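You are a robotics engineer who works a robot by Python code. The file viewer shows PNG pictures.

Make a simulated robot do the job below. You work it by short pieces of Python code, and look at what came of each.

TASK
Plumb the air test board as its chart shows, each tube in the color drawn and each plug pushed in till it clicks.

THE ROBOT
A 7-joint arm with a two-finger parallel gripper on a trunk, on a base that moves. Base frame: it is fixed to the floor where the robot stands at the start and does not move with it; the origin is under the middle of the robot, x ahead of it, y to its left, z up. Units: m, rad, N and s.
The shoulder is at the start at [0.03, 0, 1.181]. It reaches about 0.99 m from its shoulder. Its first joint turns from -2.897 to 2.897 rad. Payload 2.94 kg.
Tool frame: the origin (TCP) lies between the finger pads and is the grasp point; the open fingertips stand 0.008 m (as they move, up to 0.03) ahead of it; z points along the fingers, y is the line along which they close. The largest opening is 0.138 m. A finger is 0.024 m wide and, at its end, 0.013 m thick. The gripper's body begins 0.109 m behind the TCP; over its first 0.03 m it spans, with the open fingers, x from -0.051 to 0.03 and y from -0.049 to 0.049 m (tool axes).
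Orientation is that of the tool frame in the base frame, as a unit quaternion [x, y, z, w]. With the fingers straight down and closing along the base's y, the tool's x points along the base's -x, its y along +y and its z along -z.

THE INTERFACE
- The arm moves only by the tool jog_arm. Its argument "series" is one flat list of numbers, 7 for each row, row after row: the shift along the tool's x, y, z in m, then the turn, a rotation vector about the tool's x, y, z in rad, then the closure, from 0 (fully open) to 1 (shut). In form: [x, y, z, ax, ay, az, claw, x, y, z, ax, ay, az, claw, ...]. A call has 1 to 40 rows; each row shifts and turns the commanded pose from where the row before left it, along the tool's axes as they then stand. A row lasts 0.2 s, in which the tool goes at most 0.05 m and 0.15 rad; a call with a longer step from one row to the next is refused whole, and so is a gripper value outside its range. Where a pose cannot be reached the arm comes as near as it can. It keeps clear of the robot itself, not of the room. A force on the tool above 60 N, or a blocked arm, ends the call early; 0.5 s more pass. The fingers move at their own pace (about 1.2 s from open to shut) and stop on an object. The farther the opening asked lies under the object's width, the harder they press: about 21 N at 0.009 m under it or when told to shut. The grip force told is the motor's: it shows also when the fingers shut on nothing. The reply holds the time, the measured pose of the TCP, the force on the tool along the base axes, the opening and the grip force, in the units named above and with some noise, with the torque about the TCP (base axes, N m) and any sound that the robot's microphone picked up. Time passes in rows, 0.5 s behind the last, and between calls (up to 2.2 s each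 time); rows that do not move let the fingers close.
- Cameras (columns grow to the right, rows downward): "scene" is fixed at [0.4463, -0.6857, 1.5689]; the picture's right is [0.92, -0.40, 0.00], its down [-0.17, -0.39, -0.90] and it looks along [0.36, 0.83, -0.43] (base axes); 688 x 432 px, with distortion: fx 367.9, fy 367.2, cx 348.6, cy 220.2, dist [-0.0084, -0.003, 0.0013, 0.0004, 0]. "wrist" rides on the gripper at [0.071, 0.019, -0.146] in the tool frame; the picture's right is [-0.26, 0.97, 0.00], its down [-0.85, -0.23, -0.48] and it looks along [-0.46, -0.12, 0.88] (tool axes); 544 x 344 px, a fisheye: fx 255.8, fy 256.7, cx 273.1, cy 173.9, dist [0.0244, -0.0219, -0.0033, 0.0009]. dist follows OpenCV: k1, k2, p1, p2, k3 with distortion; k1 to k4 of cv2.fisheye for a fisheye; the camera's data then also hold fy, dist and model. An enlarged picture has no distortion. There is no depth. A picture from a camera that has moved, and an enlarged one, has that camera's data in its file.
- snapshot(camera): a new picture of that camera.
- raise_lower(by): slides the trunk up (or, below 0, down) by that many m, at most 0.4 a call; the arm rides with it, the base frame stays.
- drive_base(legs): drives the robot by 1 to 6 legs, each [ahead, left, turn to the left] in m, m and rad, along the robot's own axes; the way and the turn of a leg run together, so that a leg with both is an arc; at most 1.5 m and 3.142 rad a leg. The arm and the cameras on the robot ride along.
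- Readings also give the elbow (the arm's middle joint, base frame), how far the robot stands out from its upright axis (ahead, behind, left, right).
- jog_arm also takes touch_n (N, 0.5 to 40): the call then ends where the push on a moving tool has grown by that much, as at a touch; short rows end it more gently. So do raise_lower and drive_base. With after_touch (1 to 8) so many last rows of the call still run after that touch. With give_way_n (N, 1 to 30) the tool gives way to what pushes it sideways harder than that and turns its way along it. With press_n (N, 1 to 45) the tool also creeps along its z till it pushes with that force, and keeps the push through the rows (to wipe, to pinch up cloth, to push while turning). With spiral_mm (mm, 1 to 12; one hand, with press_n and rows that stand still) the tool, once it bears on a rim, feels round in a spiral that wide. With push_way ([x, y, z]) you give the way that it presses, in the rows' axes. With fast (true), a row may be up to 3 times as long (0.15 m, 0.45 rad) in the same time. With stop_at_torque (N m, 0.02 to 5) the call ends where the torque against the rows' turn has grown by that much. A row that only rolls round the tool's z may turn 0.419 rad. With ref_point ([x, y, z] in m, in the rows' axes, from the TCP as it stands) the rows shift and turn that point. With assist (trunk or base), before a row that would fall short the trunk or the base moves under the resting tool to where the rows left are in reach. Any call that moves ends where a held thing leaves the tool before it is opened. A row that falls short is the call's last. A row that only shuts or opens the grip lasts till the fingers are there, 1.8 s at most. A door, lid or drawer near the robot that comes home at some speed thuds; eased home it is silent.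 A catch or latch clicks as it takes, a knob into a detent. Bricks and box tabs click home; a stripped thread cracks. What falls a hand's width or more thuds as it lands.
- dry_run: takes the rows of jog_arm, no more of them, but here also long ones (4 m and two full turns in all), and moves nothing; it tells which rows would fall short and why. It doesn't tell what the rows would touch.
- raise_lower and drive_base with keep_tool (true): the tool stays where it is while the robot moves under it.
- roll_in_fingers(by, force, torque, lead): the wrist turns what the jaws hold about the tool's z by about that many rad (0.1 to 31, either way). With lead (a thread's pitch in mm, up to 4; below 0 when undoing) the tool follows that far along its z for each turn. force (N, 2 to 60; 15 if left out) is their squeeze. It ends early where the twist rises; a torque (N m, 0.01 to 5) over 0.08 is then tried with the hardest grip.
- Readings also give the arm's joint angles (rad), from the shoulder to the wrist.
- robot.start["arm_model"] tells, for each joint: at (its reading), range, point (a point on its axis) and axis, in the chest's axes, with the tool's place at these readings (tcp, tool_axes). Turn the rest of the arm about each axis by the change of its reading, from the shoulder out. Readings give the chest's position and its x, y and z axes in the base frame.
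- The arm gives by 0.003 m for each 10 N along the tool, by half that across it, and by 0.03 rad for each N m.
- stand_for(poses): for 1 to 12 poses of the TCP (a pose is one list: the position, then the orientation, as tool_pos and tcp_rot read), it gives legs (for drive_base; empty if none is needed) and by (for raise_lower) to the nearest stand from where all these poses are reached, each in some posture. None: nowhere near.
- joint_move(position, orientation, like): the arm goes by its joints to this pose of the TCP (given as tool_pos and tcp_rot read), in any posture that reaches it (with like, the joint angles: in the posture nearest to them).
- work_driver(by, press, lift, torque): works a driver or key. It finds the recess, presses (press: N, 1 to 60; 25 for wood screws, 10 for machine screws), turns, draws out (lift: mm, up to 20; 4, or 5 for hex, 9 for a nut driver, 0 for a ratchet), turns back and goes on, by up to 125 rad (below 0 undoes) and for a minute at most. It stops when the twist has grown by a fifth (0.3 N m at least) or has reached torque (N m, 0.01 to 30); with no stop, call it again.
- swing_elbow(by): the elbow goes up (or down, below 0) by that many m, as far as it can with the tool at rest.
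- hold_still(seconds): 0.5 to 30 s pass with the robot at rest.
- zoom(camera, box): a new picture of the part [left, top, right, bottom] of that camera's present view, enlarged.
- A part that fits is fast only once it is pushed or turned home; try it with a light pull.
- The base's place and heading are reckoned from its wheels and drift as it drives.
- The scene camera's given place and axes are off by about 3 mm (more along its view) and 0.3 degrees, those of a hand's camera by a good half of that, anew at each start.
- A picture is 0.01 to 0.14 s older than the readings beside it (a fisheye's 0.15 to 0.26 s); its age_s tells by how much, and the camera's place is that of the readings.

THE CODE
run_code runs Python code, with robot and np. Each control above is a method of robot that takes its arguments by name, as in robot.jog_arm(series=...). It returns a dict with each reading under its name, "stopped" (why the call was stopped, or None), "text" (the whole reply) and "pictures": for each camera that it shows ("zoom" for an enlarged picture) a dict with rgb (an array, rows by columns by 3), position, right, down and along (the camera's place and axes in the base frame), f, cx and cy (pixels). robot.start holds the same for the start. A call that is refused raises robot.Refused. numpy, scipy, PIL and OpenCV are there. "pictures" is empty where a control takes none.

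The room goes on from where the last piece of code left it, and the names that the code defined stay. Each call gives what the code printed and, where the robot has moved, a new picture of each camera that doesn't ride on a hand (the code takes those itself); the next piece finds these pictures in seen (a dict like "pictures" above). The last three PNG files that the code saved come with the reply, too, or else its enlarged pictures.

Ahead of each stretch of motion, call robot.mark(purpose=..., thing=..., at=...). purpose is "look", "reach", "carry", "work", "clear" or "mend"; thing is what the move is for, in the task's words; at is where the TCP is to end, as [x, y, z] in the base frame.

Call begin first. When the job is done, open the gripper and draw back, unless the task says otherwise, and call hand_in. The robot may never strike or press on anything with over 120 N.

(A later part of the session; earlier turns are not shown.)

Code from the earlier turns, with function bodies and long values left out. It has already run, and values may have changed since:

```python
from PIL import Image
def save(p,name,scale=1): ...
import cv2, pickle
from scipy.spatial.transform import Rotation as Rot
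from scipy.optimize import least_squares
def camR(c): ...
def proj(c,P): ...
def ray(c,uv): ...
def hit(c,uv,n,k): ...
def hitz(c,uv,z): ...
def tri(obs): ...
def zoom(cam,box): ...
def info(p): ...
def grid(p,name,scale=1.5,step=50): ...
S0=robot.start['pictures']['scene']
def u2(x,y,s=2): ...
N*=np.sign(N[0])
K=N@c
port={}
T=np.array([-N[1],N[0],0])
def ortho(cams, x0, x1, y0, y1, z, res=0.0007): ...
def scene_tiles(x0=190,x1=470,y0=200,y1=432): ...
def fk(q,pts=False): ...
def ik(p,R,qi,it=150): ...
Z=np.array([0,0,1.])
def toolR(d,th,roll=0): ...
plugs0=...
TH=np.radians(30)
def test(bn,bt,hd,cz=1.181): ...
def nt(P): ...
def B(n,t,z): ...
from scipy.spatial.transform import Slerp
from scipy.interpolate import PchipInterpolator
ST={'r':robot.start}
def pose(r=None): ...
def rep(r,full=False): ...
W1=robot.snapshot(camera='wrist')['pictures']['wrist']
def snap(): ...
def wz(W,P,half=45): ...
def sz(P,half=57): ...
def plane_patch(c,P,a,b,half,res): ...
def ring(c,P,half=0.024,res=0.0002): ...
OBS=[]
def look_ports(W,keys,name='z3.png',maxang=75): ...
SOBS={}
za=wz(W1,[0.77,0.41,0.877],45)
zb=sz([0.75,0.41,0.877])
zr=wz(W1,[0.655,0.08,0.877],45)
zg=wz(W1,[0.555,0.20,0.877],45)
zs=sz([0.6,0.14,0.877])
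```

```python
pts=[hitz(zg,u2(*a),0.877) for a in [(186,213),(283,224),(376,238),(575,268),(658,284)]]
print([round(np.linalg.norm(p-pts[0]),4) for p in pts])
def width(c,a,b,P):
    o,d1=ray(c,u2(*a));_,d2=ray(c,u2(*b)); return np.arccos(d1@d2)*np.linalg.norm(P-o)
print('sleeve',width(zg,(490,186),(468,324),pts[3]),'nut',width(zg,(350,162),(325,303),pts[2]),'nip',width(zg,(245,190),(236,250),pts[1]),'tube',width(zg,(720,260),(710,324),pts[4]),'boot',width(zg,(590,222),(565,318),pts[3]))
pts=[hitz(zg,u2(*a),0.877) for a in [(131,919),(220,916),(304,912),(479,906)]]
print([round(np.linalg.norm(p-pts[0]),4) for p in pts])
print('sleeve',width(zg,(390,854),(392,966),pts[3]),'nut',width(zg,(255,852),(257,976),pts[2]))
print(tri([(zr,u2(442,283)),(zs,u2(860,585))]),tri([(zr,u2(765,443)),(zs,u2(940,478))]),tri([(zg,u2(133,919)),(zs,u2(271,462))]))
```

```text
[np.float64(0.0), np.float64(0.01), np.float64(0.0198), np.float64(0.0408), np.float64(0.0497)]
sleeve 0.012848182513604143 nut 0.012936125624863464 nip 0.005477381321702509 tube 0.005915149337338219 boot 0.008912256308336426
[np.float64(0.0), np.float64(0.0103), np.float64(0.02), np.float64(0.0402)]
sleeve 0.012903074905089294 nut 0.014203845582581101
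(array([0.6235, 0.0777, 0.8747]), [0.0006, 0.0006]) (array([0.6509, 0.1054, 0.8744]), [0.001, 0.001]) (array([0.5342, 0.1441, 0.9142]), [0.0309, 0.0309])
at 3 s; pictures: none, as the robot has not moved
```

```python
ZT=0.868; ZF=0.030
def rows_from(poses,claws,start=None):
    p,R=start or pose(); out=[]
    for (p2,R2),c in zip(poses,claws):
        out+=list(R.T@(p2-p))+list(Rot.from_matrix(R.T@R2).as_rotvec())+[float(np.clip(c,0,1))]; p,R=p2,R2
    return [float(x) for x in out]
def spline(wps,v=0.036,w=0.12,start=None,nmin=2,ease=True):
    p,R=start or pose(); Ps=[p]+[np.array(a,float) for a,_ in wps]; Rs=[R]+[b for _,b in wps]
    s=[0]
    for i in range(1,len(Ps)):
        s.append(s[-1]+max(np.linalg.norm(Ps[i]-Ps[i-1])/v,Rot.from_matrix(Rs[i-1].T@Rs[i]).magnitude()/w,1e-3))
    s=np.array(s); f=PchipInterpolator(s,np.array(Ps)); sl=Slerp(s,Rot.from_matrix(np.array(Rs)))
    n=max(nmin,int(np.ceil(s[-1]))+(2 if ease else 0))
    while True:
        wt=np.ones(n)
        if ease and n>=5: wt[0]=wt[-1]=0.35; wt[1]=wt[-2]=0.75
        elif ease and n>=3: wt[0]=wt[-1]=0.6
        u=np.minimum(np.cumsum(wt)/wt.sum()*s[-1],s[-1]); out=[(f(x),sl(x).as_matrix()) for x in u]
        A=np.array(rows_from(out,[0]*n,(p,R))).reshape(-1,7)
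        if np.linalg.norm(A[:,:3],axis=1).max()<0.049 and np.linalg.norm(A[:,3:6],axis=1).max()<0.148: return out
        n+=1
def cl(gap): return 1-gap/0.138
ST['claw']=0.0
def go(wps,claw=None,v=0.036,w=0.12,dry=False,hold=0,**kw):
    ps=spline(wps,v,w); ps+=[ps[-1]]*hold; c=ST['claw'] if claw is None else claw
    ser=rows_from(ps,[c]*len(ps))
    if dry: print(len(ps),robot.dry_run(series=ser)['text']); return
    ST['claw']=c
    return rep(robot.jog_arm(series=ser,**kw))
def grasp_pose(tip,d,th=TH,back=0.0365,below=0.0055,side=0,roll=0):
    d=np.array(d,float);d/=np.linalg.norm(d); R=toolR(d,th,roll); up=Z-d*(d@Z); up/=np.linalg.norm(up); up=Rot.from_rotvec(d*roll).apply(up)
    c=tip-d*back-up*below+side*R[:,1]
    return c-R@np.array([0.012,0,ZF]),R
print(tri([(za,u2(447,455)),(zb,u2(700,428))]),tri([(za,u2(342,492)),(zb,u2(738,465))]))
tipa=np.array([0.787,0.438,0.8745]); da=np.array([.92,.39,0])
pg,Rg=grasp_pose(tipa,da)
print(nt(pg))
go([(pg+Z*0.17-da*0.02,Rg)],claw=cl(0.024),dry=True)
robot.mark(purpose='reach',thing='blue tube plug',at=list(pg))
go([(pg+Z*0.17-da*0.02,Rg)],claw=cl(0.024))
W2=snap(); save(W2,'z1.png',2); look_ports(W2,port.keys())
```

```text
(array([0.7561, 0.4173, 0.8766]), [0.0029, 0.0029]) (array([0.7595, 0.3904, 0.8786]), [0.0032, 0.0032])
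[0.8088 0.2917 0.901 ]
13 every row is in reach
t 5.9 nt [0.7895 0.2876 1.0716] F(n,t,z) [0.1 0.8 0.1] gap 0.0237 gf 0.0 stop None q [-0.2   0.43  0.04  1.8   0.16  0.4  -0.3 ] elb [0.36 0.23 1.49]
   > joints allow a turn about the tool's z of: [4.014, -3.665]
DO [0.8955 0.0993 1.1432] r 0.0106 sc 0.43 n 41
CA [0.8955 0.4516 1.0419] r 0.0105 sc 0.96 n 90
CP [0.8955 0.4017 1.0414] r 0.0105 sc 0.97 n 90
RO [0.8955 0.4684 0.9406] r 0.0105 sc 0.95 n 90
DA [0.8955 0.2173 1.0392] r 0.0105 sc 0.45 n 40
DP [0.8955 0.1653 1.0389] r 0.0108 sc 0.99 n 90
DB [0.8955 0.1128 1.0383] r 0.0108 sc 0.98 n 90
MI [0.8955 0.3043 0.9375] r 0.0103 sc 0.90 n 90
M1 [0.8955 0.2502 0.9365] r 0.0104 sc 0.92 n 90
M2 [0.8955 0.1956 0.9353] r 0.0105 sc 0.94 n 90
M3 [0.8955 0.1404 0.9343] r 0.0105 sc 0.94 n 90
M4 [0.8955 0.0849 0.9333] r 0.0105 sc 0.90 n 90
BP [ 0.8955 -0.0314  1.0361] r 0.0112 sc 0.85 n 90
BA [ 0.8955 -0.0897  1.0353] r 0.0108 sc 0.83 n 90
GI [ 0.8955 -0.1228  0.929 ] r 0.0117 sc 0.87 n 90
at 6 s; pictures: scene, z1.png, z3.png
```

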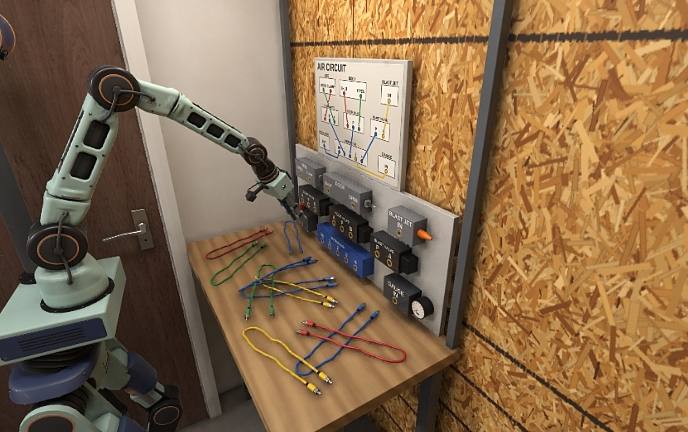

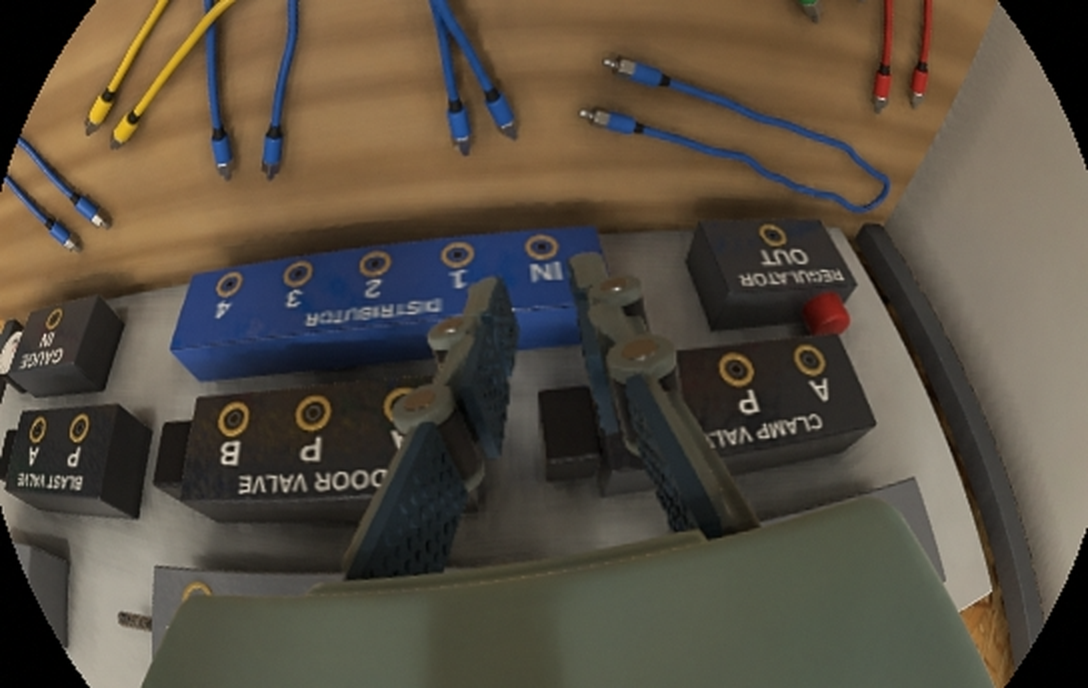

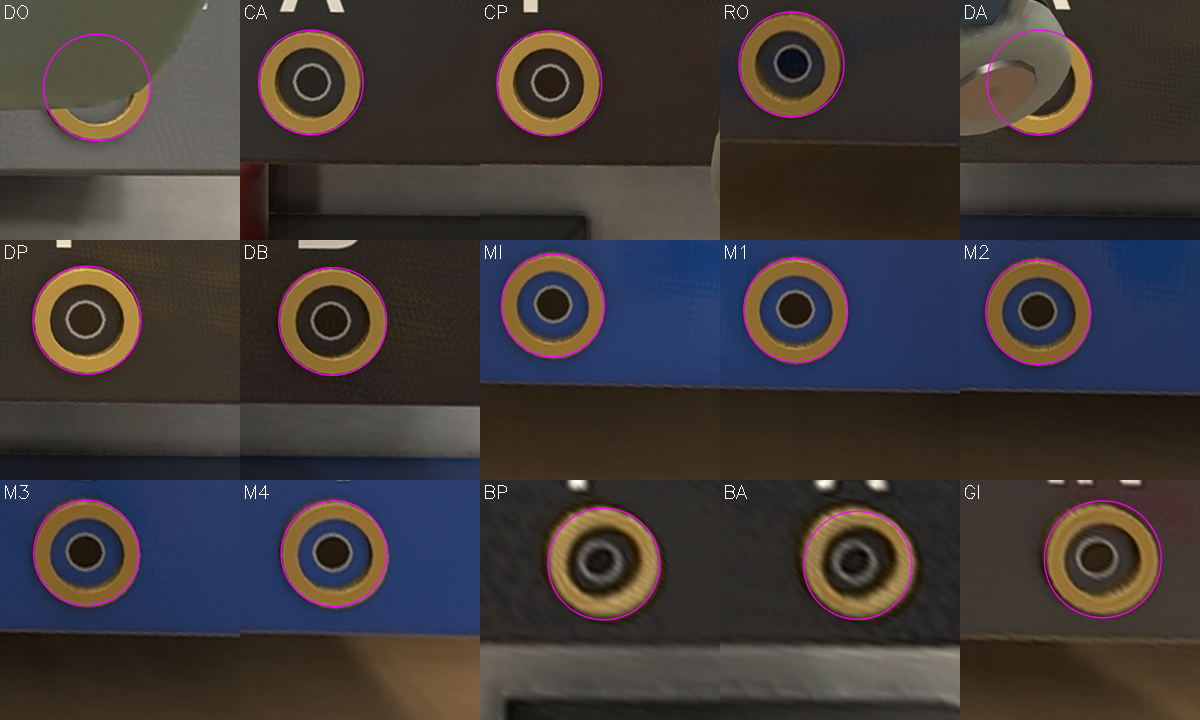

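```python
OBS[:]=[o for o in OBS if o[3]>=80]
P2a=wz(W2,tipa-da*0.025,45); 
PL2={k:wz(W2,np.r_[plugs0[k][0],0.875],45) for k in ['B4a','B2a']}
p_,R_=pose(); S2=sz(p_); pose2=pose()
robot.mark(purpose='reach',thing='blue tube plug',at=list(pg))
rep(robot.raise_lower(by=-0.10))
W3=snap(); save(W3,'z1.png',2); look_ports(W3,port.keys())
P3a=wz(W3,tipa-da*0.025,45); save(P3a,'z2.png',2)
```

```text
t 7.7 nt [0.7901 0.2878 0.9723] F(n,t,z) [-0.1  0.9  0.5] gap 0.0237 gf 0.1 stop None q [-0.21  0.43  0.04  1.8   0.18  0.4  -0.31] elb [0.36 0.23 1.4 ]
RO [0.8955 0.4683 0.934 ] r 0.0104 sc 0.95 n 90
DP [0.8955 0.1646 1.0358] r 0.0106 sc 0.43 n 41
DB [0.8955 0.112  1.0358] r 0.0108 sc 0.57 n 53
MI [0.8955 0.3035 0.9324] r 0.0104 sc 0.93 n 90
M2 [0.8955 0.1945 0.9314] r 0.0105 sc 0.94 n 90
M3 [0.8955 0.1393 0.9309] r 0.0105 sc 0.92 n 90
M4 [0.8955 0.0835 0.9304] r 0.0105 sc 0.90 n 90
BP [ 0.8955 -0.0315  1.0355] r 0.0109 sc 0.89 n 90
BA [ 0.8955 -0.0896  1.0354] r 0.0109 sc 0.86 n 90
GI [ 0.8955 -0.1243  0.9284] r 0.0113 sc 0.89 n 90
at 8 s; pictures: scene, z1.png, z3.png, z2.png
```

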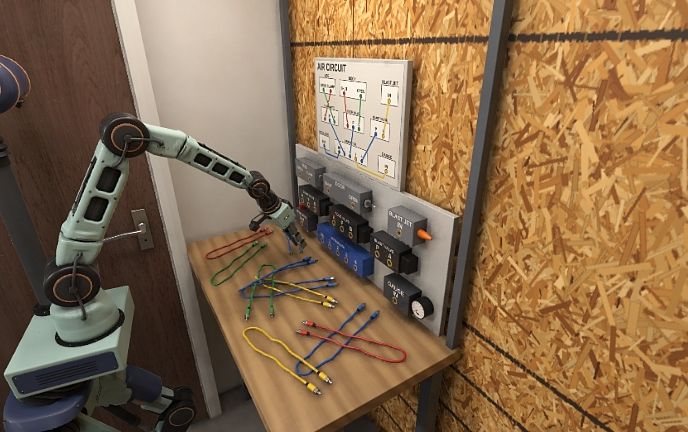

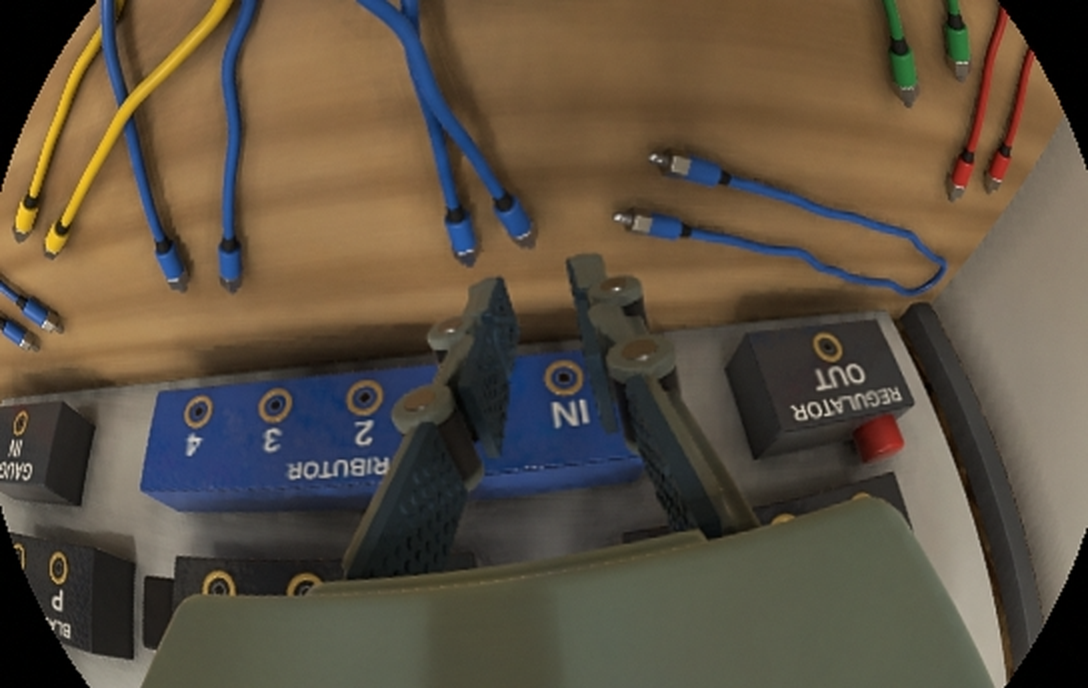

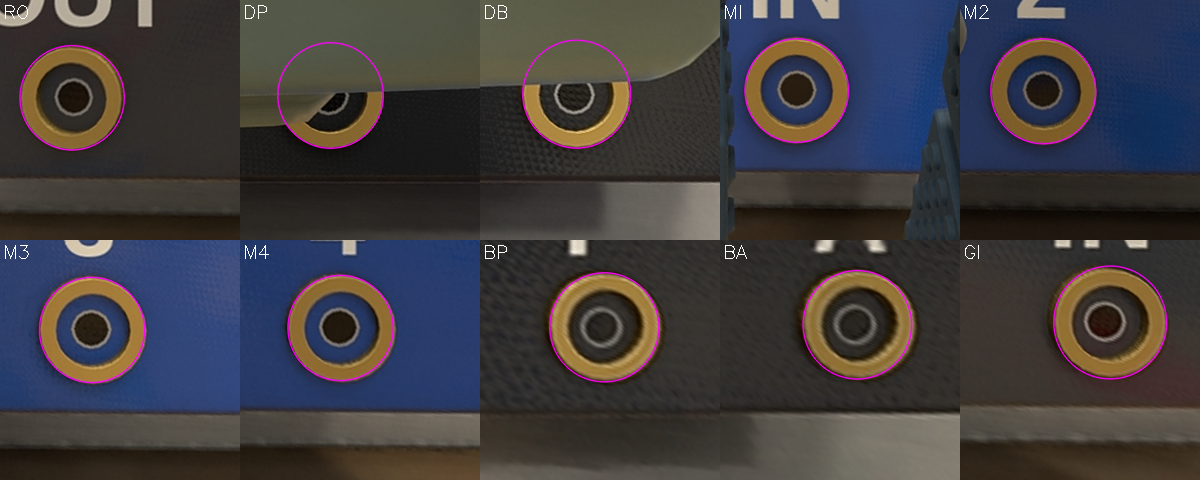

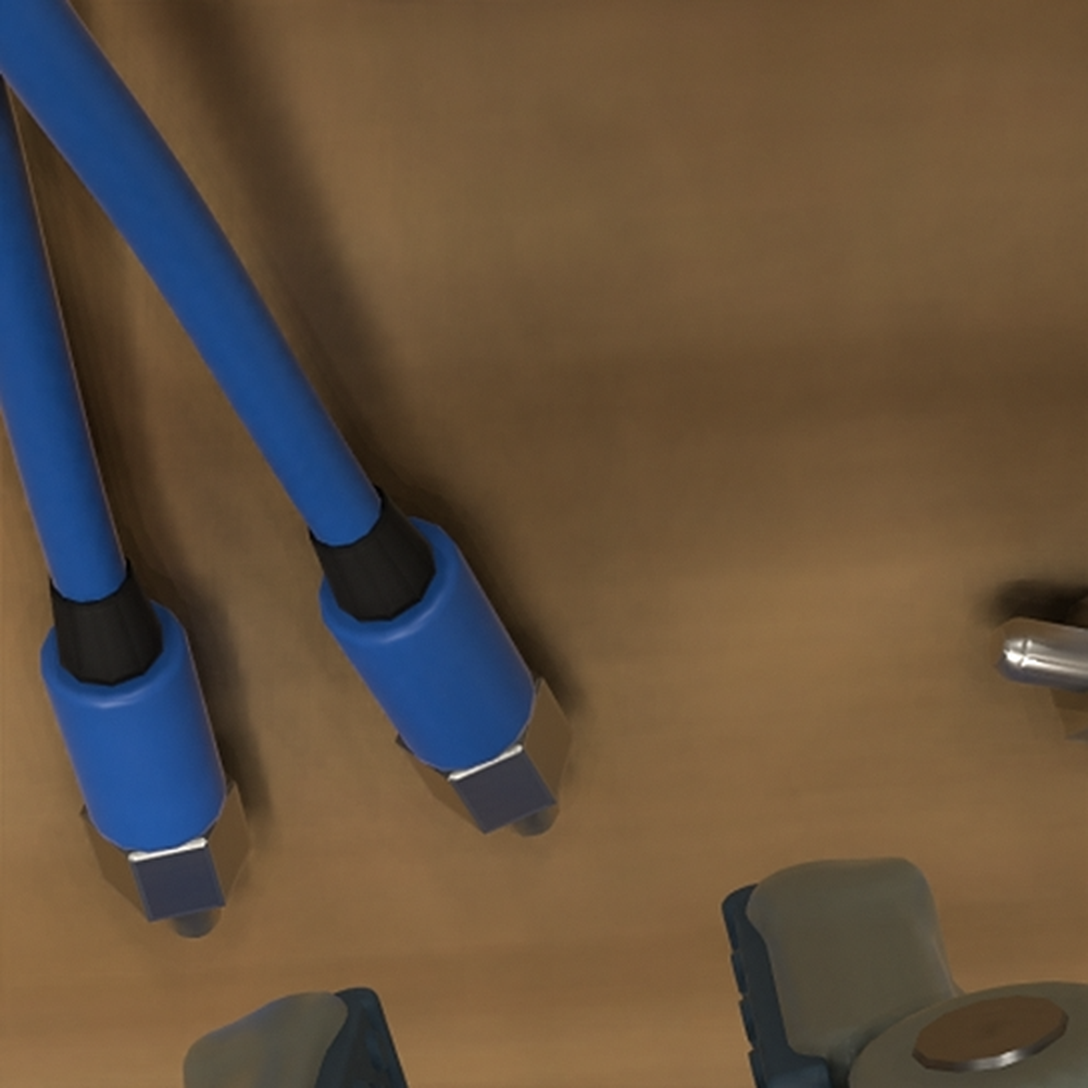

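```python
OBS[:]=[o for o in OBS if o[3]>=80]
print(np.array([np.r_[o[1]['position'],o[1]['along']] for o in OBS[-8:]]))
KEYS=list(port.keys()); ROW={k:(2 if port[k][2]>1.1 else 1 if port[k][2]>1 else 0) for k in KEYS}
CAL={'w':np.zeros(6),'s':np.zeros(6)}
def fixc(c,x):
    R=camR(c); c2=dict(c); c2['position']=np.array(c['position'])+R.T@x[:3]
    R2=(R.T@Rot.from_rotvec(x[3:]).as_matrix()).T; c2['right'],c2['down'],c2['along']=R2; return c2
def fw(c): return fixc(c,CAL['w'])
def fs(c): return fixc(c,CAL['s'])
def bundle(verbose=True):
    global N,T,K
    x0=np.r_[np.arctan2(N[1],N[0]),K,0.93,1.035,1.14,[port[k]@T for k in KEYS],CAL['w'],CAL['s']]
    def PP(x):
        n=np.array([np.cos(x[0]),np.sin(x[0]),0]);t=np.array([-n[1],n[0],0])
        return {k:x[1]*n+x[5+i]*t+x[2+ROW[k]]*Z for i,k in enumerate(KEYS)},n,t
    def err(c,uv,P):
        o,d=ray(c,uv); v=P-o; e=v-d*(v@d); return e,np.linalg.norm(v)
    def res(x,show=False):
        P,n,t=PP(x); r=[]
        for k,c,uv,_ in OBS:
            e,D=err(fixc(c,x[25:31]),uv,P[k]); r+=list(e/(0.0002+0.001*D))
            if show: print('w',k,(nt(e)*1000).round(1),end='; ')
        for k,(c,uv) in SOBS.items():
            e,D=err(fixc(c,x[31:37]),uv,P[k]); r+=list(e/0.0003)
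            if show: print('s',k,(nt(e)*1000).round(1),end='; ')
        r+=list(x[25:28]/0.002)+list(x[28:31]/0.003)+list(x[31:34]/0.006)+list(x[34:37]/0.008)
        return np.array(r)
    s=least_squares(res,x0,loss='soft_l1',x_scale=0.001); x=s.x
    P,N,T=PP(x); K=x[1]; port.update(P); CAL['w']=x[25:31]; CAL['s']=x[31:37]
    sd=np.sqrt(np.diag(np.linalg.inv(s.jac.T@s.jac)))
    print('head',np.degrees(x[0]),'K',K,'rows',x[2:5],'sd',sd[:5],'\nw',CAL['w'],sd[25:31],'\ns',CAL['s'],'cost',s.cost,len(s.fun))
    if verbose: res(x,True); print(); print({k:round(x[5+i],4) for i,k in enumerate(KEYS)})
bundle()
```

```text
[[ 0.6014  0.3814  1.0634  0.8199  0.21   -0.5325]
 [ 0.6014  0.3814  1.0634  0.8199  0.21   -0.5325]
 [ 0.6014  0.3814  1.0634  0.8199  0.21   -0.5325]
 [ 0.6014  0.3814  1.0634  0.8199  0.21   -0.5325]
 [ 0.6014  0.3814  1.0634  0.8199  0.21   -0.5325]
 [ 0.6014  0.3814  1.0634  0.8199  0.21   -0.5325]
 [ 0.6014  0.3814  1.0634  0.8199  0.21   -0.5325]
 [ 0.6014  0.3814  1.0634  0.8199  0.21   -0.5325]]
head 8.171934071751561 K 0.8965729396796767 rows [0.9291 1.0364 1.1437] sd [0.0032 0.0021 0.0023 0.0022 0.0022] 
w [ 0.0044  0.0008 -0.002   0.0019 -0.0007  0.0023] [0.004  0.0019 0.0018 0.0026 0.0023 0.0018] 
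s [-0.0021  0.0005 -0.0111  0.0078  0.0022  0.0032] cost 14.54926985330578 141
w DA [ 0.2 -0.1  0.6]; w M1 [ 0.3 -0.5  0.1]; w CA [-0.1 -0.2 -0.4]; w CP [-0.1 -0.2 -0.4]; w RO [-0.  -0.  -0.1]; w DP [-0.1  0.2 -0.3]; w DB [-0.1  0.1 -0.3]; w MI [-0.1 -0.4 -0.1]; w M1 [-0.1 -0.1 -0.1]; w M2 [-0.1 -0.4 -0. ]; w M3 [-0.3 -0.4 -0. ]; w M4 [-0.4 -0.4 -0. ]; w BP [ 0.1 -0.1  0.4]; w BA [ 0.  -0.2  0.7]; w GI [-0.2 -0.1 -0. ]; w RO [0.  0.4 0.7]; w MI [0.1 0.6 0.4]; w M2 [0.3 0.6 0.2]; w M3 [0.3 0.5 0. ]; w M4 [ 0.3  0.4 -0.1]; w BP [ 0.   0.  -0.1]; w BA [-0.2 -0.1 -0. ]; w GI [ 0.3  0.3 -0.3]; s VO [0. 0. 0.]; s VC [0.  0.  0.1]; s DS [-0.  -0.  -0.1]; s DO [0.1 0.  0.1]; s CA [-0.3  0.1 -0.2]; s CP [-0.1  0.1  0. ]; s CB [ 0.1 -0.   0.1]; s RO [-0.1 -0.1 -0.3]; s DA [0.1 0.  0.2]; s DP [ 0.1 -0.1  0. ]; s DB [ 0.1 -0.   0. ]; s MI [ 0.1 -0.   0.1]; s M1 [-0.   0.1  0.2]; s M2 [ 0.1 -0.   0. ]; s M3 [ 0. -0. -0.]; s M4 [-0. -0. -0.]; s BP [-0. -0. -0.]; s BA [-0.1  0.1 -0. ]; s JI [-0.1 -0.  -0.1]; s GI [-0.1 -0.  -0.1]; 
{'VO': np.float64(0.4956), 'VC': np.float64(0.4131), 'DS': np.float64(0.2746), 'DO': np.float64(0.1205), 'CA': np.float64(0.4874), 'CP': np.float64(0.4339), 'CB': np.float64(0.3801), 'RO': np.float64(0.5059), 'DA': np.float64(0.2415), 'DP': np.float64(0.1878), 'DB': np.float64(0.1345), 'MI': np.float64(0.331), 'M1': np.float64(0.275), 'M2': np.float64(0.2183), 'M3': np.float64(0.1619), 'M4': np.float64(0.1056), 'BP': np.float64(-0.009), 'BA': np.float64(-0.0663), 'JI': np.float64(-0.0998), 'GI': np.float64(-0.099)}
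at 8 s; pictures: none, as the robot has not moved
```

```python
from scipy.spatial import ConvexHull
def bundle(verbose=False):
    global N,T,K
    vk=[tuple(np.round(o[1]['position'],5)) for o in OBS]; views=sorted(set(vk),key=vk.index); vi=[views.index(v) for v in vk]; nv=len(views)
    x0=np.r_[np.arctan2(N[1],N[0]),K,[np.mean([port[k][2] for k in KEYS if ROW[k]==j]) for j in range(3)],[port[k]@T for k in KEYS],CAL['w'],CAL['s'],np.zeros(6*nv)]
    ki=np.array([KEYS.index(o[0]) for o in OBS]); vi=np.array(vi); rw=np.array([ROW[k] for k in KEYS])
    Rw=np.array([camR(o[1]).T for o in OBS]); Ow=np.array([o[1]['position'] for o in OBS]); Dw=np.array([camR(o[1])@ray(o[1],o[2])[1] for o in OBS])
    ks=np.array([KEYS.index(k) for k in SOBS]); cs=list(SOBS.values()); Rs=camR(cs[0][0]).T; Os=np.array(cs[0][0]['position']); Ds=np.array([camR(c)@ray(c,uv)[1] for c,uv in cs])
    def PP(x):
        n=np.array([np.cos(x[0]),np.sin(x[0]),0]);t=np.array([-n[1],n[0],0]); return x[1]*n+x[5:25,None]*t+x[2+rw][:,None]*Z,n,t
    def res(x,raw=False):
        P,n,t=PP(x); V=x[37:].reshape(-1,6); X=x[25:31]+V[vi]
        o=Ow+np.einsum('ijk,ik->ij',Rw,X[:,:3]); d=np.einsum('ijk,ik->ij',Rw,Rot.from_rotvec(X[:,3:]).apply(Dw)); d/=np.linalg.norm(d,axis=1)[:,None]
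        v=P[ki]-o; e=v-d*(v*d).sum(1)[:,None]; D=np.linalg.norm(v,axis=1)
        o=Os+Rs@x[31:34]; d=Rot.from_rotvec(x[34:37]).apply(Ds)@Rs.T; d/=np.linalg.norm(d,axis=1)[:,None]; v=P[ks]-o; es=v-d*(v*d).sum(1)[:,None]
        if raw: return e,es,V
        return np.r_[(e/(0.00003+0.0005*D)[:,None]).ravel(),es.ravel()/0.00015,x[25:28]/0.002,x[28:31]/0.003,x[31:34]/0.006,x[34:37]/0.008,(V/np.array([.0003]*3+[.001]*3)).ravel()]
    s=least_squares(res,x0,loss='soft_l1',f_scale=2,x_scale=0.001); x=s.x
    P,N,T=PP(x); K=x[1]; port.update(dict(zip(KEYS,P))); CAL['w']=x[25:31]; CAL['s']=x[31:37]
    sd=np.sqrt(np.diag(np.linalg.inv(s.jac.T@s.jac))); e,es,V=res(x,True)
    print('head %.2f K %.4f'%(np.degrees(x[0]),K),'rows',x[2:5],'sd',sd[:5],'\nw',CAL['w'],sd[25:31],'\ns',CAL['s'],'cost %.1f'%s.cost,len(s.fun),'rms',e.std().round(5),es.std().round(5),'V',V.std(0))
    if verbose: print(V*1000); print({k:float(round(x[5+i],4)) for i,k in enumerate(KEYS)})
bundle(True)
ANG=np.linspace(0,2*np.pi,20,endpoint=False)
def frame(d):
    d=d/np.linalg.norm(d); a=np.cross(Z,d); a/=np.linalg.norm(a); return d,a,np.cross(d,a)
def circ(tip,d,s,r,ang=ANG):
    d,a,b=frame(d); return tip-d*s+r*(np.cos(ang)[:,None]*a+np.sin(ang)[:,None]*b)
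PARTS=[('nip',[(0,.001),(.001,.0022),(.003,.00285),(.010,.00285)]),('nut',[(.010,.0069),(.020,.0069)]),('col',[(.020,.0065),(.0393,.0065),(.040,.0058)]),('blk',[(.040,.0047),(.0485,.0033)]),('col',[(.0485,.003),(.056,.003)])]
def hulls(c,tip,d):
    sc=(tip-c['position'])@d; out=[]
    for nm,pr in PARTS:
        uv=proj(c,np.vstack([circ(tip,d,s,r) for s,r in pr])); h=uv[ConvexHull(uv).vertices]
        out.append((abs((pr[0][0]+pr[-1][0])/2-sc),nm,h))
    out.sort(key=lambda a:-a[0]); return [(n,h) for _,n,h in out]
def sdist(h,X):
    e=np.roll(h,-1,0)-h; n=np.c_[e[:,1],-e[:,0]]; n/=np.linalg.norm(n,axis=1)[:,None]+1e-12
    return (X@n.T-(n*h).sum(1)).max(1)
def classes(rgb,col):
    f=cv2.GaussianBlur(np.asarray(rgb).astype(np.float32),(0,0),0.6)+2; R_,G_,B_=f[...,0],f[...,1],f[...,2]; mx=f.max(2); mn=f.min(2)
    sg=lambda x:1/(1+np.exp(-np.clip(x,-30,30)))
    if col=='b': m=sg(((B_-R_)/(B_+R_)-0.25)/0.05)*sg((B_/G_-1.35)/0.05)*sg((B_-48)/5)
    if col=='r': m=sg(((R_-G_)/(R_+G_)-0.34)/0.03)*sg((R_-65)/6)
    if col=='g': m=sg(((G_-R_)/(G_+R_)-0.15)/0.04)*sg((G_/B_-1.25)/0.05)*sg((G_-42)/5)
    if col=='y': m=sg(((G_-B_)/(G_+B_)-0.43)/0.03)*sg((R_-75)/6)
    k=sg((58-mx)/5)*sg((13-(mx-mn))/2.5)*(1-m)
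    pad=sg((B_-R_-7)/2)*sg((1.4-B_/G_)/0.04)*(1-m); grey=sg((G_/R_-0.9)/0.02)*sg((mx-50)/5)*(1-m)
    ig=cv2.morphologyEx(((pad>.5)|(grey>.5)).astype(np.uint8),cv2.MORPH_OPEN,np.ones((5,5),np.uint8))
    return m,k,cv2.dilate(ig,np.ones((5,5),np.uint8))>0
def dvec(yaw,pit): return np.array([np.cos(yaw)*np.cos(pit),np.sin(yaw)*np.cos(pit),np.sin(pit)])
def fit_plug(cams,tip,d,col,prior=None,shifts=None,sig=(0.002,0.0008,0.0003),show='z2.png',ontable=False):
    d=np.array(d,float); d/=np.linalg.norm(d); x=np.r_[tip-d*0.03,np.arctan2(d[1],d[0]),np.arcsin(d[2]),np.zeros(3*len(cams))]
    CLS=[classes(c['rgb'],col) for c in cams]
    shifts=shifts or [0.0003 if c['position'][2]<1.5 else 0.0006 for c in cams]
    def unpack(x): d=dvec(x[3],x[4]); return x[:3]+d*0.03,d
    for sgm in sig:
        tip,d=unpack(x); D=[]
        for c,(m,k,ig) in zip(cams,CLS):
            pxm=np.linalg.norm(proj(c,x[:3]+0.001*np.array(c['right']))-proj(c,x[:3]))*1000; s=max(sgm*pxm,0.8)
            H=hulls(c,tip,d); allp=np.vstack([h for n,h in H]); lo=np.maximum(allp.min(0)-4*s,0).astype(int); hi=np.minimum(allp.max(0)+4*s,[m.shape[1]-1,m.shape[0]-1]).astype(int)
            st=max(1,int(s*0.8)); yy,xx=np.mgrid[lo[1]:hi[1]:st,lo[0]:hi[0]:st]; X=np.c_[xx.ravel(),yy.ravel()].astype(float)
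            sd=np.min([sdist(h,X) for n,h in H if n in('col','blk')],0); ok=(sd<2.5*s)&~ig[yy.ravel(),xx.ravel()]
            uvt=proj(c,np.vstack([circ(tip,d,s_,.005) for s_ in(.055,.085)])); ok&=(sdist(uvt[ConvexHull(uvt).vertices],X)>0)|(np.min([sdist(h,X) for n,h in H[:] if n in('blk',)],0)<0)
            X=X[ok]; ii=(X[:,1].astype(int),X[:,0].astype(int)); wv=(~ig).astype(np.float32); den=cv2.GaussianBlur(wv,(0,0),s)+1e-6
            D.append((c,X,(cv2.GaussianBlur(m*wv,(0,0),s)/den)[ii],(cv2.GaussianBlur(k*wv,(0,0),s)/den)[ii],s,pxm,st))
        def res(x):
            tip,d=unpack(x); r=[]
            for j,(c,X,m,k,s,pxm,st) in enumerate(D):
                ex=x[5+3*j:8+3*j]; a=np.zeros(len(X)); b=np.zeros(len(X))
                for n,h in hulls(c,tip,d):
                    w=1/(1+np.exp(np.clip((sdist(h,X-ex[:2]*pxm)-(ex[2]*pxm if n=='col' else 0))*1.65/np.hypot(s,.6),-30,30)))
                    a=a*(1-w)+w*(n=='col'); b=b*(1-w)+w*(n=='blk')
                wt=st/pxm/0.0003*1.5
                r+=[(a-m)*wt,(b-k)*wt*0.5,ex/np.array([shifts[j],shifts[j],0.00015])]
            if ontable:
                low=min((tip-d*.010)[2],(tip-d*.04)[2])-0.0065; r.append([(low-ZT)/0.0005])
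            if prior: r.append(prior(tip,d))
            return np.concatenate(r)
        sol=least_squares(res,x,x_scale=np.r_[[.001]*3,.03,.03,[.001]*(3*len(cams))],diff_step=None,max_nfev=12); x=sol.x
    tip,d=unpack(x); sd=np.sqrt(np.diag(np.linalg.pinv(sol.jac.T@sol.jac)))
    print('tip',tip,'nt',nt(tip),'yaw(board) %.1f pitch %.1f'%(np.degrees(np.arctan2(d@T,d@N)),np.degrees(x[4])),'sd',(sd[:3]*1000).round(1),np.degrees(sd[3:5]).round(1),'ex',(x[5:]*1000).round(2),'cost %.0f'%sol.cost)
    if show: overlay(cams,tip,d,show,[x[5+3*j:7+3*j]*D[j][5] for j in range(len(cams))])
    return tip,d
def overlay(cams,tip,d,name,offs=None,size=480):
    ims=[]
    for j,c in enumerate(cams):
        H=hulls(c,tip,d); off=0 if offs is None else offs[j]; allp=np.vstack([h for n,h in H]); ce=(allp.min(0)+allp.max(0))/2; hf=(allp.max(0)-allp.min(0)).max()*0.85; k=size/(2*hf)
        M=np.array([[k,0,size/2-k*ce[0]],[0,k,size/2-k*ce[1]]]); im=cv2.warpAffine(np.asarray(c['rgb']).astype(np.uint8),M,(size,size),flags=cv2.INTER_CUBIC)
        for n,h in H: cv2.polylines(im,[np.round(((h+off-ce)*k+size/2)*16).astype(np.int32)],True,{'col':(255,255,255),'blk':(255,0,255)}.get(n,(0,255,255)),1,cv2.LINE_AA,4)
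        ims.append(im)
    while len(ims)>3 and len(ims)%3: ims.append(np.zeros_like(ims[0]))
    Image.fromarray(np.vstack([np.hstack(ims[i:i+3]) for i in range(0,len(ims),3)])).save(name)
cams=[fw(za),fw(P2a),fw(P3a),fs(zb)]
b0,e=tri([(cams[0],u2(447,455)),(cams[2],u2(355,530)),(cams[3],u2(690,432))]); print(b0,e)
tipa,da=fit_plug(cams,b0+0.046*np.array([.92,.39,-.05]),[.92,.39,-.05],'b')
```

```text
head 8.24 K 0.8951 rows [0.93   1.0365 1.1431] sd [0.0025 0.0018 0.0019 0.0018 0.0017] 
w [ 0.0016  0.0003 -0.0018 -0.0004 -0.0005  0.002 ] [0.0019 0.0015 0.0015 0.0018 0.0019 0.0014] 
s [-0.001   0.0014 -0.0044  0.0076  0.001   0.0032] cost 25.7 159 rms 0.00012 9e-05 V [0.0002 0.0002 0.0001 0.0013 0.0005 0.0008]
[[-0.0435  0.1442 -0.0397 -0.6611 -0.1023  0.6074]
 [-0.2416 -0.2462  0.1461  1.9843 -0.5843 -1.0711]
 [ 0.3484  0.0961 -0.1428 -0.9109  0.6347  0.6037]]
{'VO': 0.4899, 'VC': 0.4081, 'DS': 0.2706, 'DO': 0.1177, 'CA': 0.482, 'CP': 0.4289, 'CB': 0.3755, 'RO': 0.5004, 'DA': 0.2377, 'DP': 0.1845, 'DB': 0.1316, 'MI': 0.3269, 'M1': 0.2711, 'M2': 0.215, 'M3': 0.1591, 'M4': 0.1032, 'BP': -0.0108, 'BA': -0.0676, 'JI': -0.101, 'GI': -0.1}
[0.7498 0.4108 0.8875] [0.0012, 0.0011, 0.0007]
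tip [0.7914 0.4348 0.8773] nt [0.8455 0.3169 0.8773] yaw(board) 20.7 pitch -9.0 sd [0.3 0.2 0.3] [0.1 0.2] ex [ 1.87 -0.32 -0.65 -0.81 -0.23 -0.39 -1.95 -0.42 -0.35 -1.93 -0.72 -0.58] cost 597
at 8 s; pictures: z2.png
```

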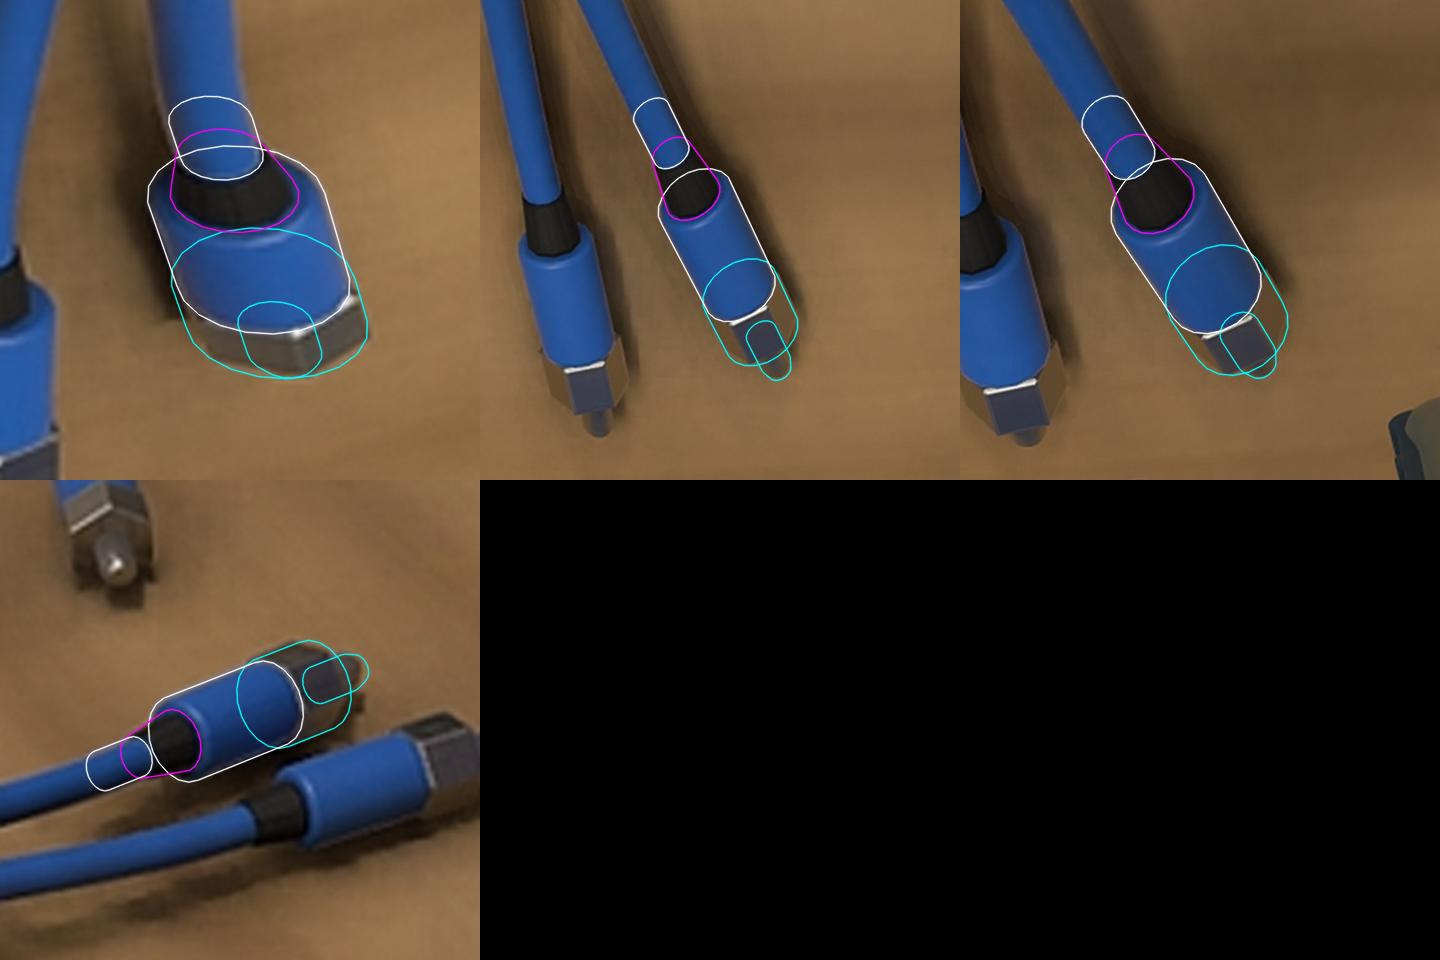

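```python
r=robot.snapshot(camera='wrist'); print(r['text']); W3b=r['pictures']['wrist']; print(info(W3),info(W3b),sep='\n')
P3b=wz(W3,np.array([0.787,0.438,0.8745])-np.array([.92,.39,0])*0.025,45); print(info(P3a),info(P3b),sep='\n')
g=lambda p:cv2.cvtColor(np.asarray(p['rgb']).astype(np.uint8),cv2.COLOR_RGB2GRAY).astype(np.float32)
print(cv2.phaseCorrelate(g(P3a)[:400],g(P3b)[:400]))
n0=len(OBS); look_ports(W3b,['RO','MI','M2','M4','GI']); del OBS[n0:]
```

```text
taken
{'position': array([0.6014, 0.3814, 1.0634]), 'right': array([-0.1664,  0.9776,  0.1293]), 'down': array([ 0.5477, -0.0174,  0.8365]), 'along': array([ 0.8199,  0.21  , -0.5325]), 'f': 255.8, 'cx': 273.1, 'cy': 173.9, 'fy': 256.7, 'dist': array([ 0.0244, -0.0219, -0.0033,  0.0009]), 'model': 'fisheye', 'age_s': 0.185}
{'position': array([0.6014, 0.3814, 1.0634]), 'right': array([-0.1664,  0.9776,  0.1293]), 'down': array([ 0.5477, -0.0174,  0.8365]), 'along': array([ 0.8199,  0.21  , -0.5325]), 'f': 255.8, 'cx': 273.1, 'cy': 173.9, 'fy': 256.7, 'dist': array([ 0.0244, -0.0219, -0.0033,  0.0009]), 'model': 'fisheye', 'age_s': 0.185}
{'position': array([0.6014, 0.3814, 1.0634]), 'right': array([-0.1664,  0.9776,  0.1293]), 'down': array([ 0.5477, -0.0174,  0.8365]), 'along': array([ 0.8199,  0.21  , -0.5325]), 'f': 1398.2, 'cx': 306.8, 'cy': 689.5, 'age_s': 0.185}
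{'position': array([0.6014, 0.3814, 1.0634]), 'right': array([-0.1664,  0.9776,  0.1293]), 'down': array([ 0.5477, -0.0174,  0.8365]), 'along': array([ 0.8199,  0.21  , -0.5325]), 'f': 1398.2, 'cx': 306.8, 'cy': 689.5, 'age_s': 0.185}
((-0.0184584994435113, 0.007029439959694628), 0.9257384978400336)
RO [0.8951 0.4977 0.9281] r 0.0111 sc 0.94 n 90
MI [0.8951 0.3251 0.9287] r 0.0107 sc 0.94 n 90
M2 [0.8951 0.2137 0.929 ] r 0.0106 sc 0.94 n 90
M4 [0.8951 0.1027 0.9293] r 0.0105 sc 0.91 n 90
GI [ 0.8951 -0.0996  0.9289] r 0.0112 sc 0.72 n 79
at 8 s; pictures: z3.png
```

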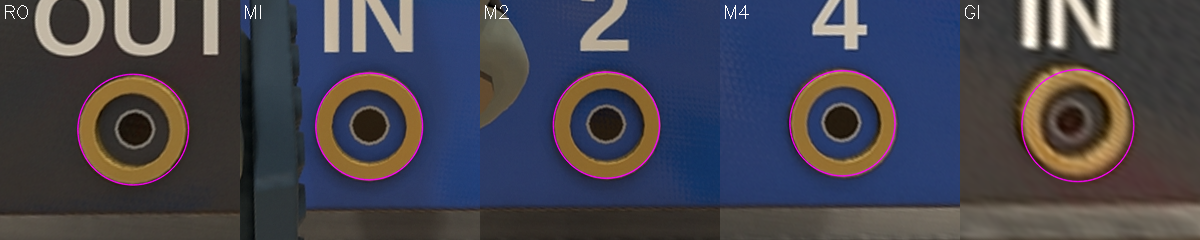

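```python
r=rep(robot.hold_still(seconds=0.5),True); W3b=snap(); print(info(W3b))
P3b=wz(W3,np.array([0.787,0.438,0.8745])-np.array([.92,.39,0])*0.025,45)
print(cv2.phaseCorrelate(g(P3a)[:400],g(P3b)[:400]))
n0=len(OBS); look_ports(W3b,['RO','MI','M2','M3','M4','BP'])
p_,R_=pose(); S3=sz(p_); save(S3,'z1.png',2)
F3=wz(W3b,p_+R_@[0,0,0.025],45); save(F3,'z2.png',2)
```

```text
t 8.2 nt [0.783  0.3062 0.9718] F(n,t,z) [0.7 0.5 0.6] gap 0.0237 gf 0.0 stop None q [-0.21  0.43  0.04  1.8   0.18  0.4  -0.31] elb [0.35 0.24 1.39]
   > time: 8.2
   > tool_pos: [0.7311, 0.4152, 0.9718]
   > tcp_rot: [-0.192, 0.947, 0.051, 0.253]
   > ft_force: [0.6, 0.6, 0.6]
   > mean force: [-0.03, -0.23, 0.12]
   > moment: [0.01, 0.0, 0.01]
   > finger_gap: 0.0237
   > finger_force: 0.0
   > joint angles: [-0.208, 0.428, 0.037, 1.799, 0.175, 0.403, -0.309]
   > elbow: [0.3152, 0.2897, 1.3911]
   > trunk travel left (down, up): [-0.301, 0.152]
   > robot x, y, heading: [0.1039, 0.2518, -0.005]
   > stands out: [0.653, 0.283, 0.283, 0.283]
   > chest position: [0.1101, 0.2512, 1.0816]
   > chest axes: [[1.0, -0.004, 0.0], [0.004, 1.0, 0.0], [0.0, 0.0, 1.0]]
{'position': array([0.6015, 0.3814, 1.0629]), 'right': array([-0.1666,  0.9776,  0.1292]), 'down': array([ 0.5482, -0.0171,  0.8361]), 'along': array([ 0.8195,  0.2101, -0.5331]), 'f': 255.8, 'cx': 273.1, 'cy': 173.9, 'fy': 256.7, 'dist': array([ 0.0244, -0.0219, -0.0033,  0.0009]), 'model': 'fisheye', 'age_s': 0.196}
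((1.3320437446468532, 6.885566801106819), 0.8416066954533259)
RO [0.8951 0.4978 0.9293] r 0.0110 sc 0.95 n 90
MI [0.8951 0.3251 0.9298] r 0.0107 sc 0.95 n 90
M2 [0.8951 0.2138 0.93  ] r 0.0106 sc 0.94 n 90
M3 [0.8951 0.1582 0.9301] r 0.0106 sc 0.93 n 90
M4 [0.8951 0.1028 0.9303] r 0.0105 sc 0.90 n 90
BP [ 0.8951 -0.0102  1.0364] r 0.0108 sc 0.93 n 90
at 8 s; pictures: scene, z3.png, z1.png, z2.png
```

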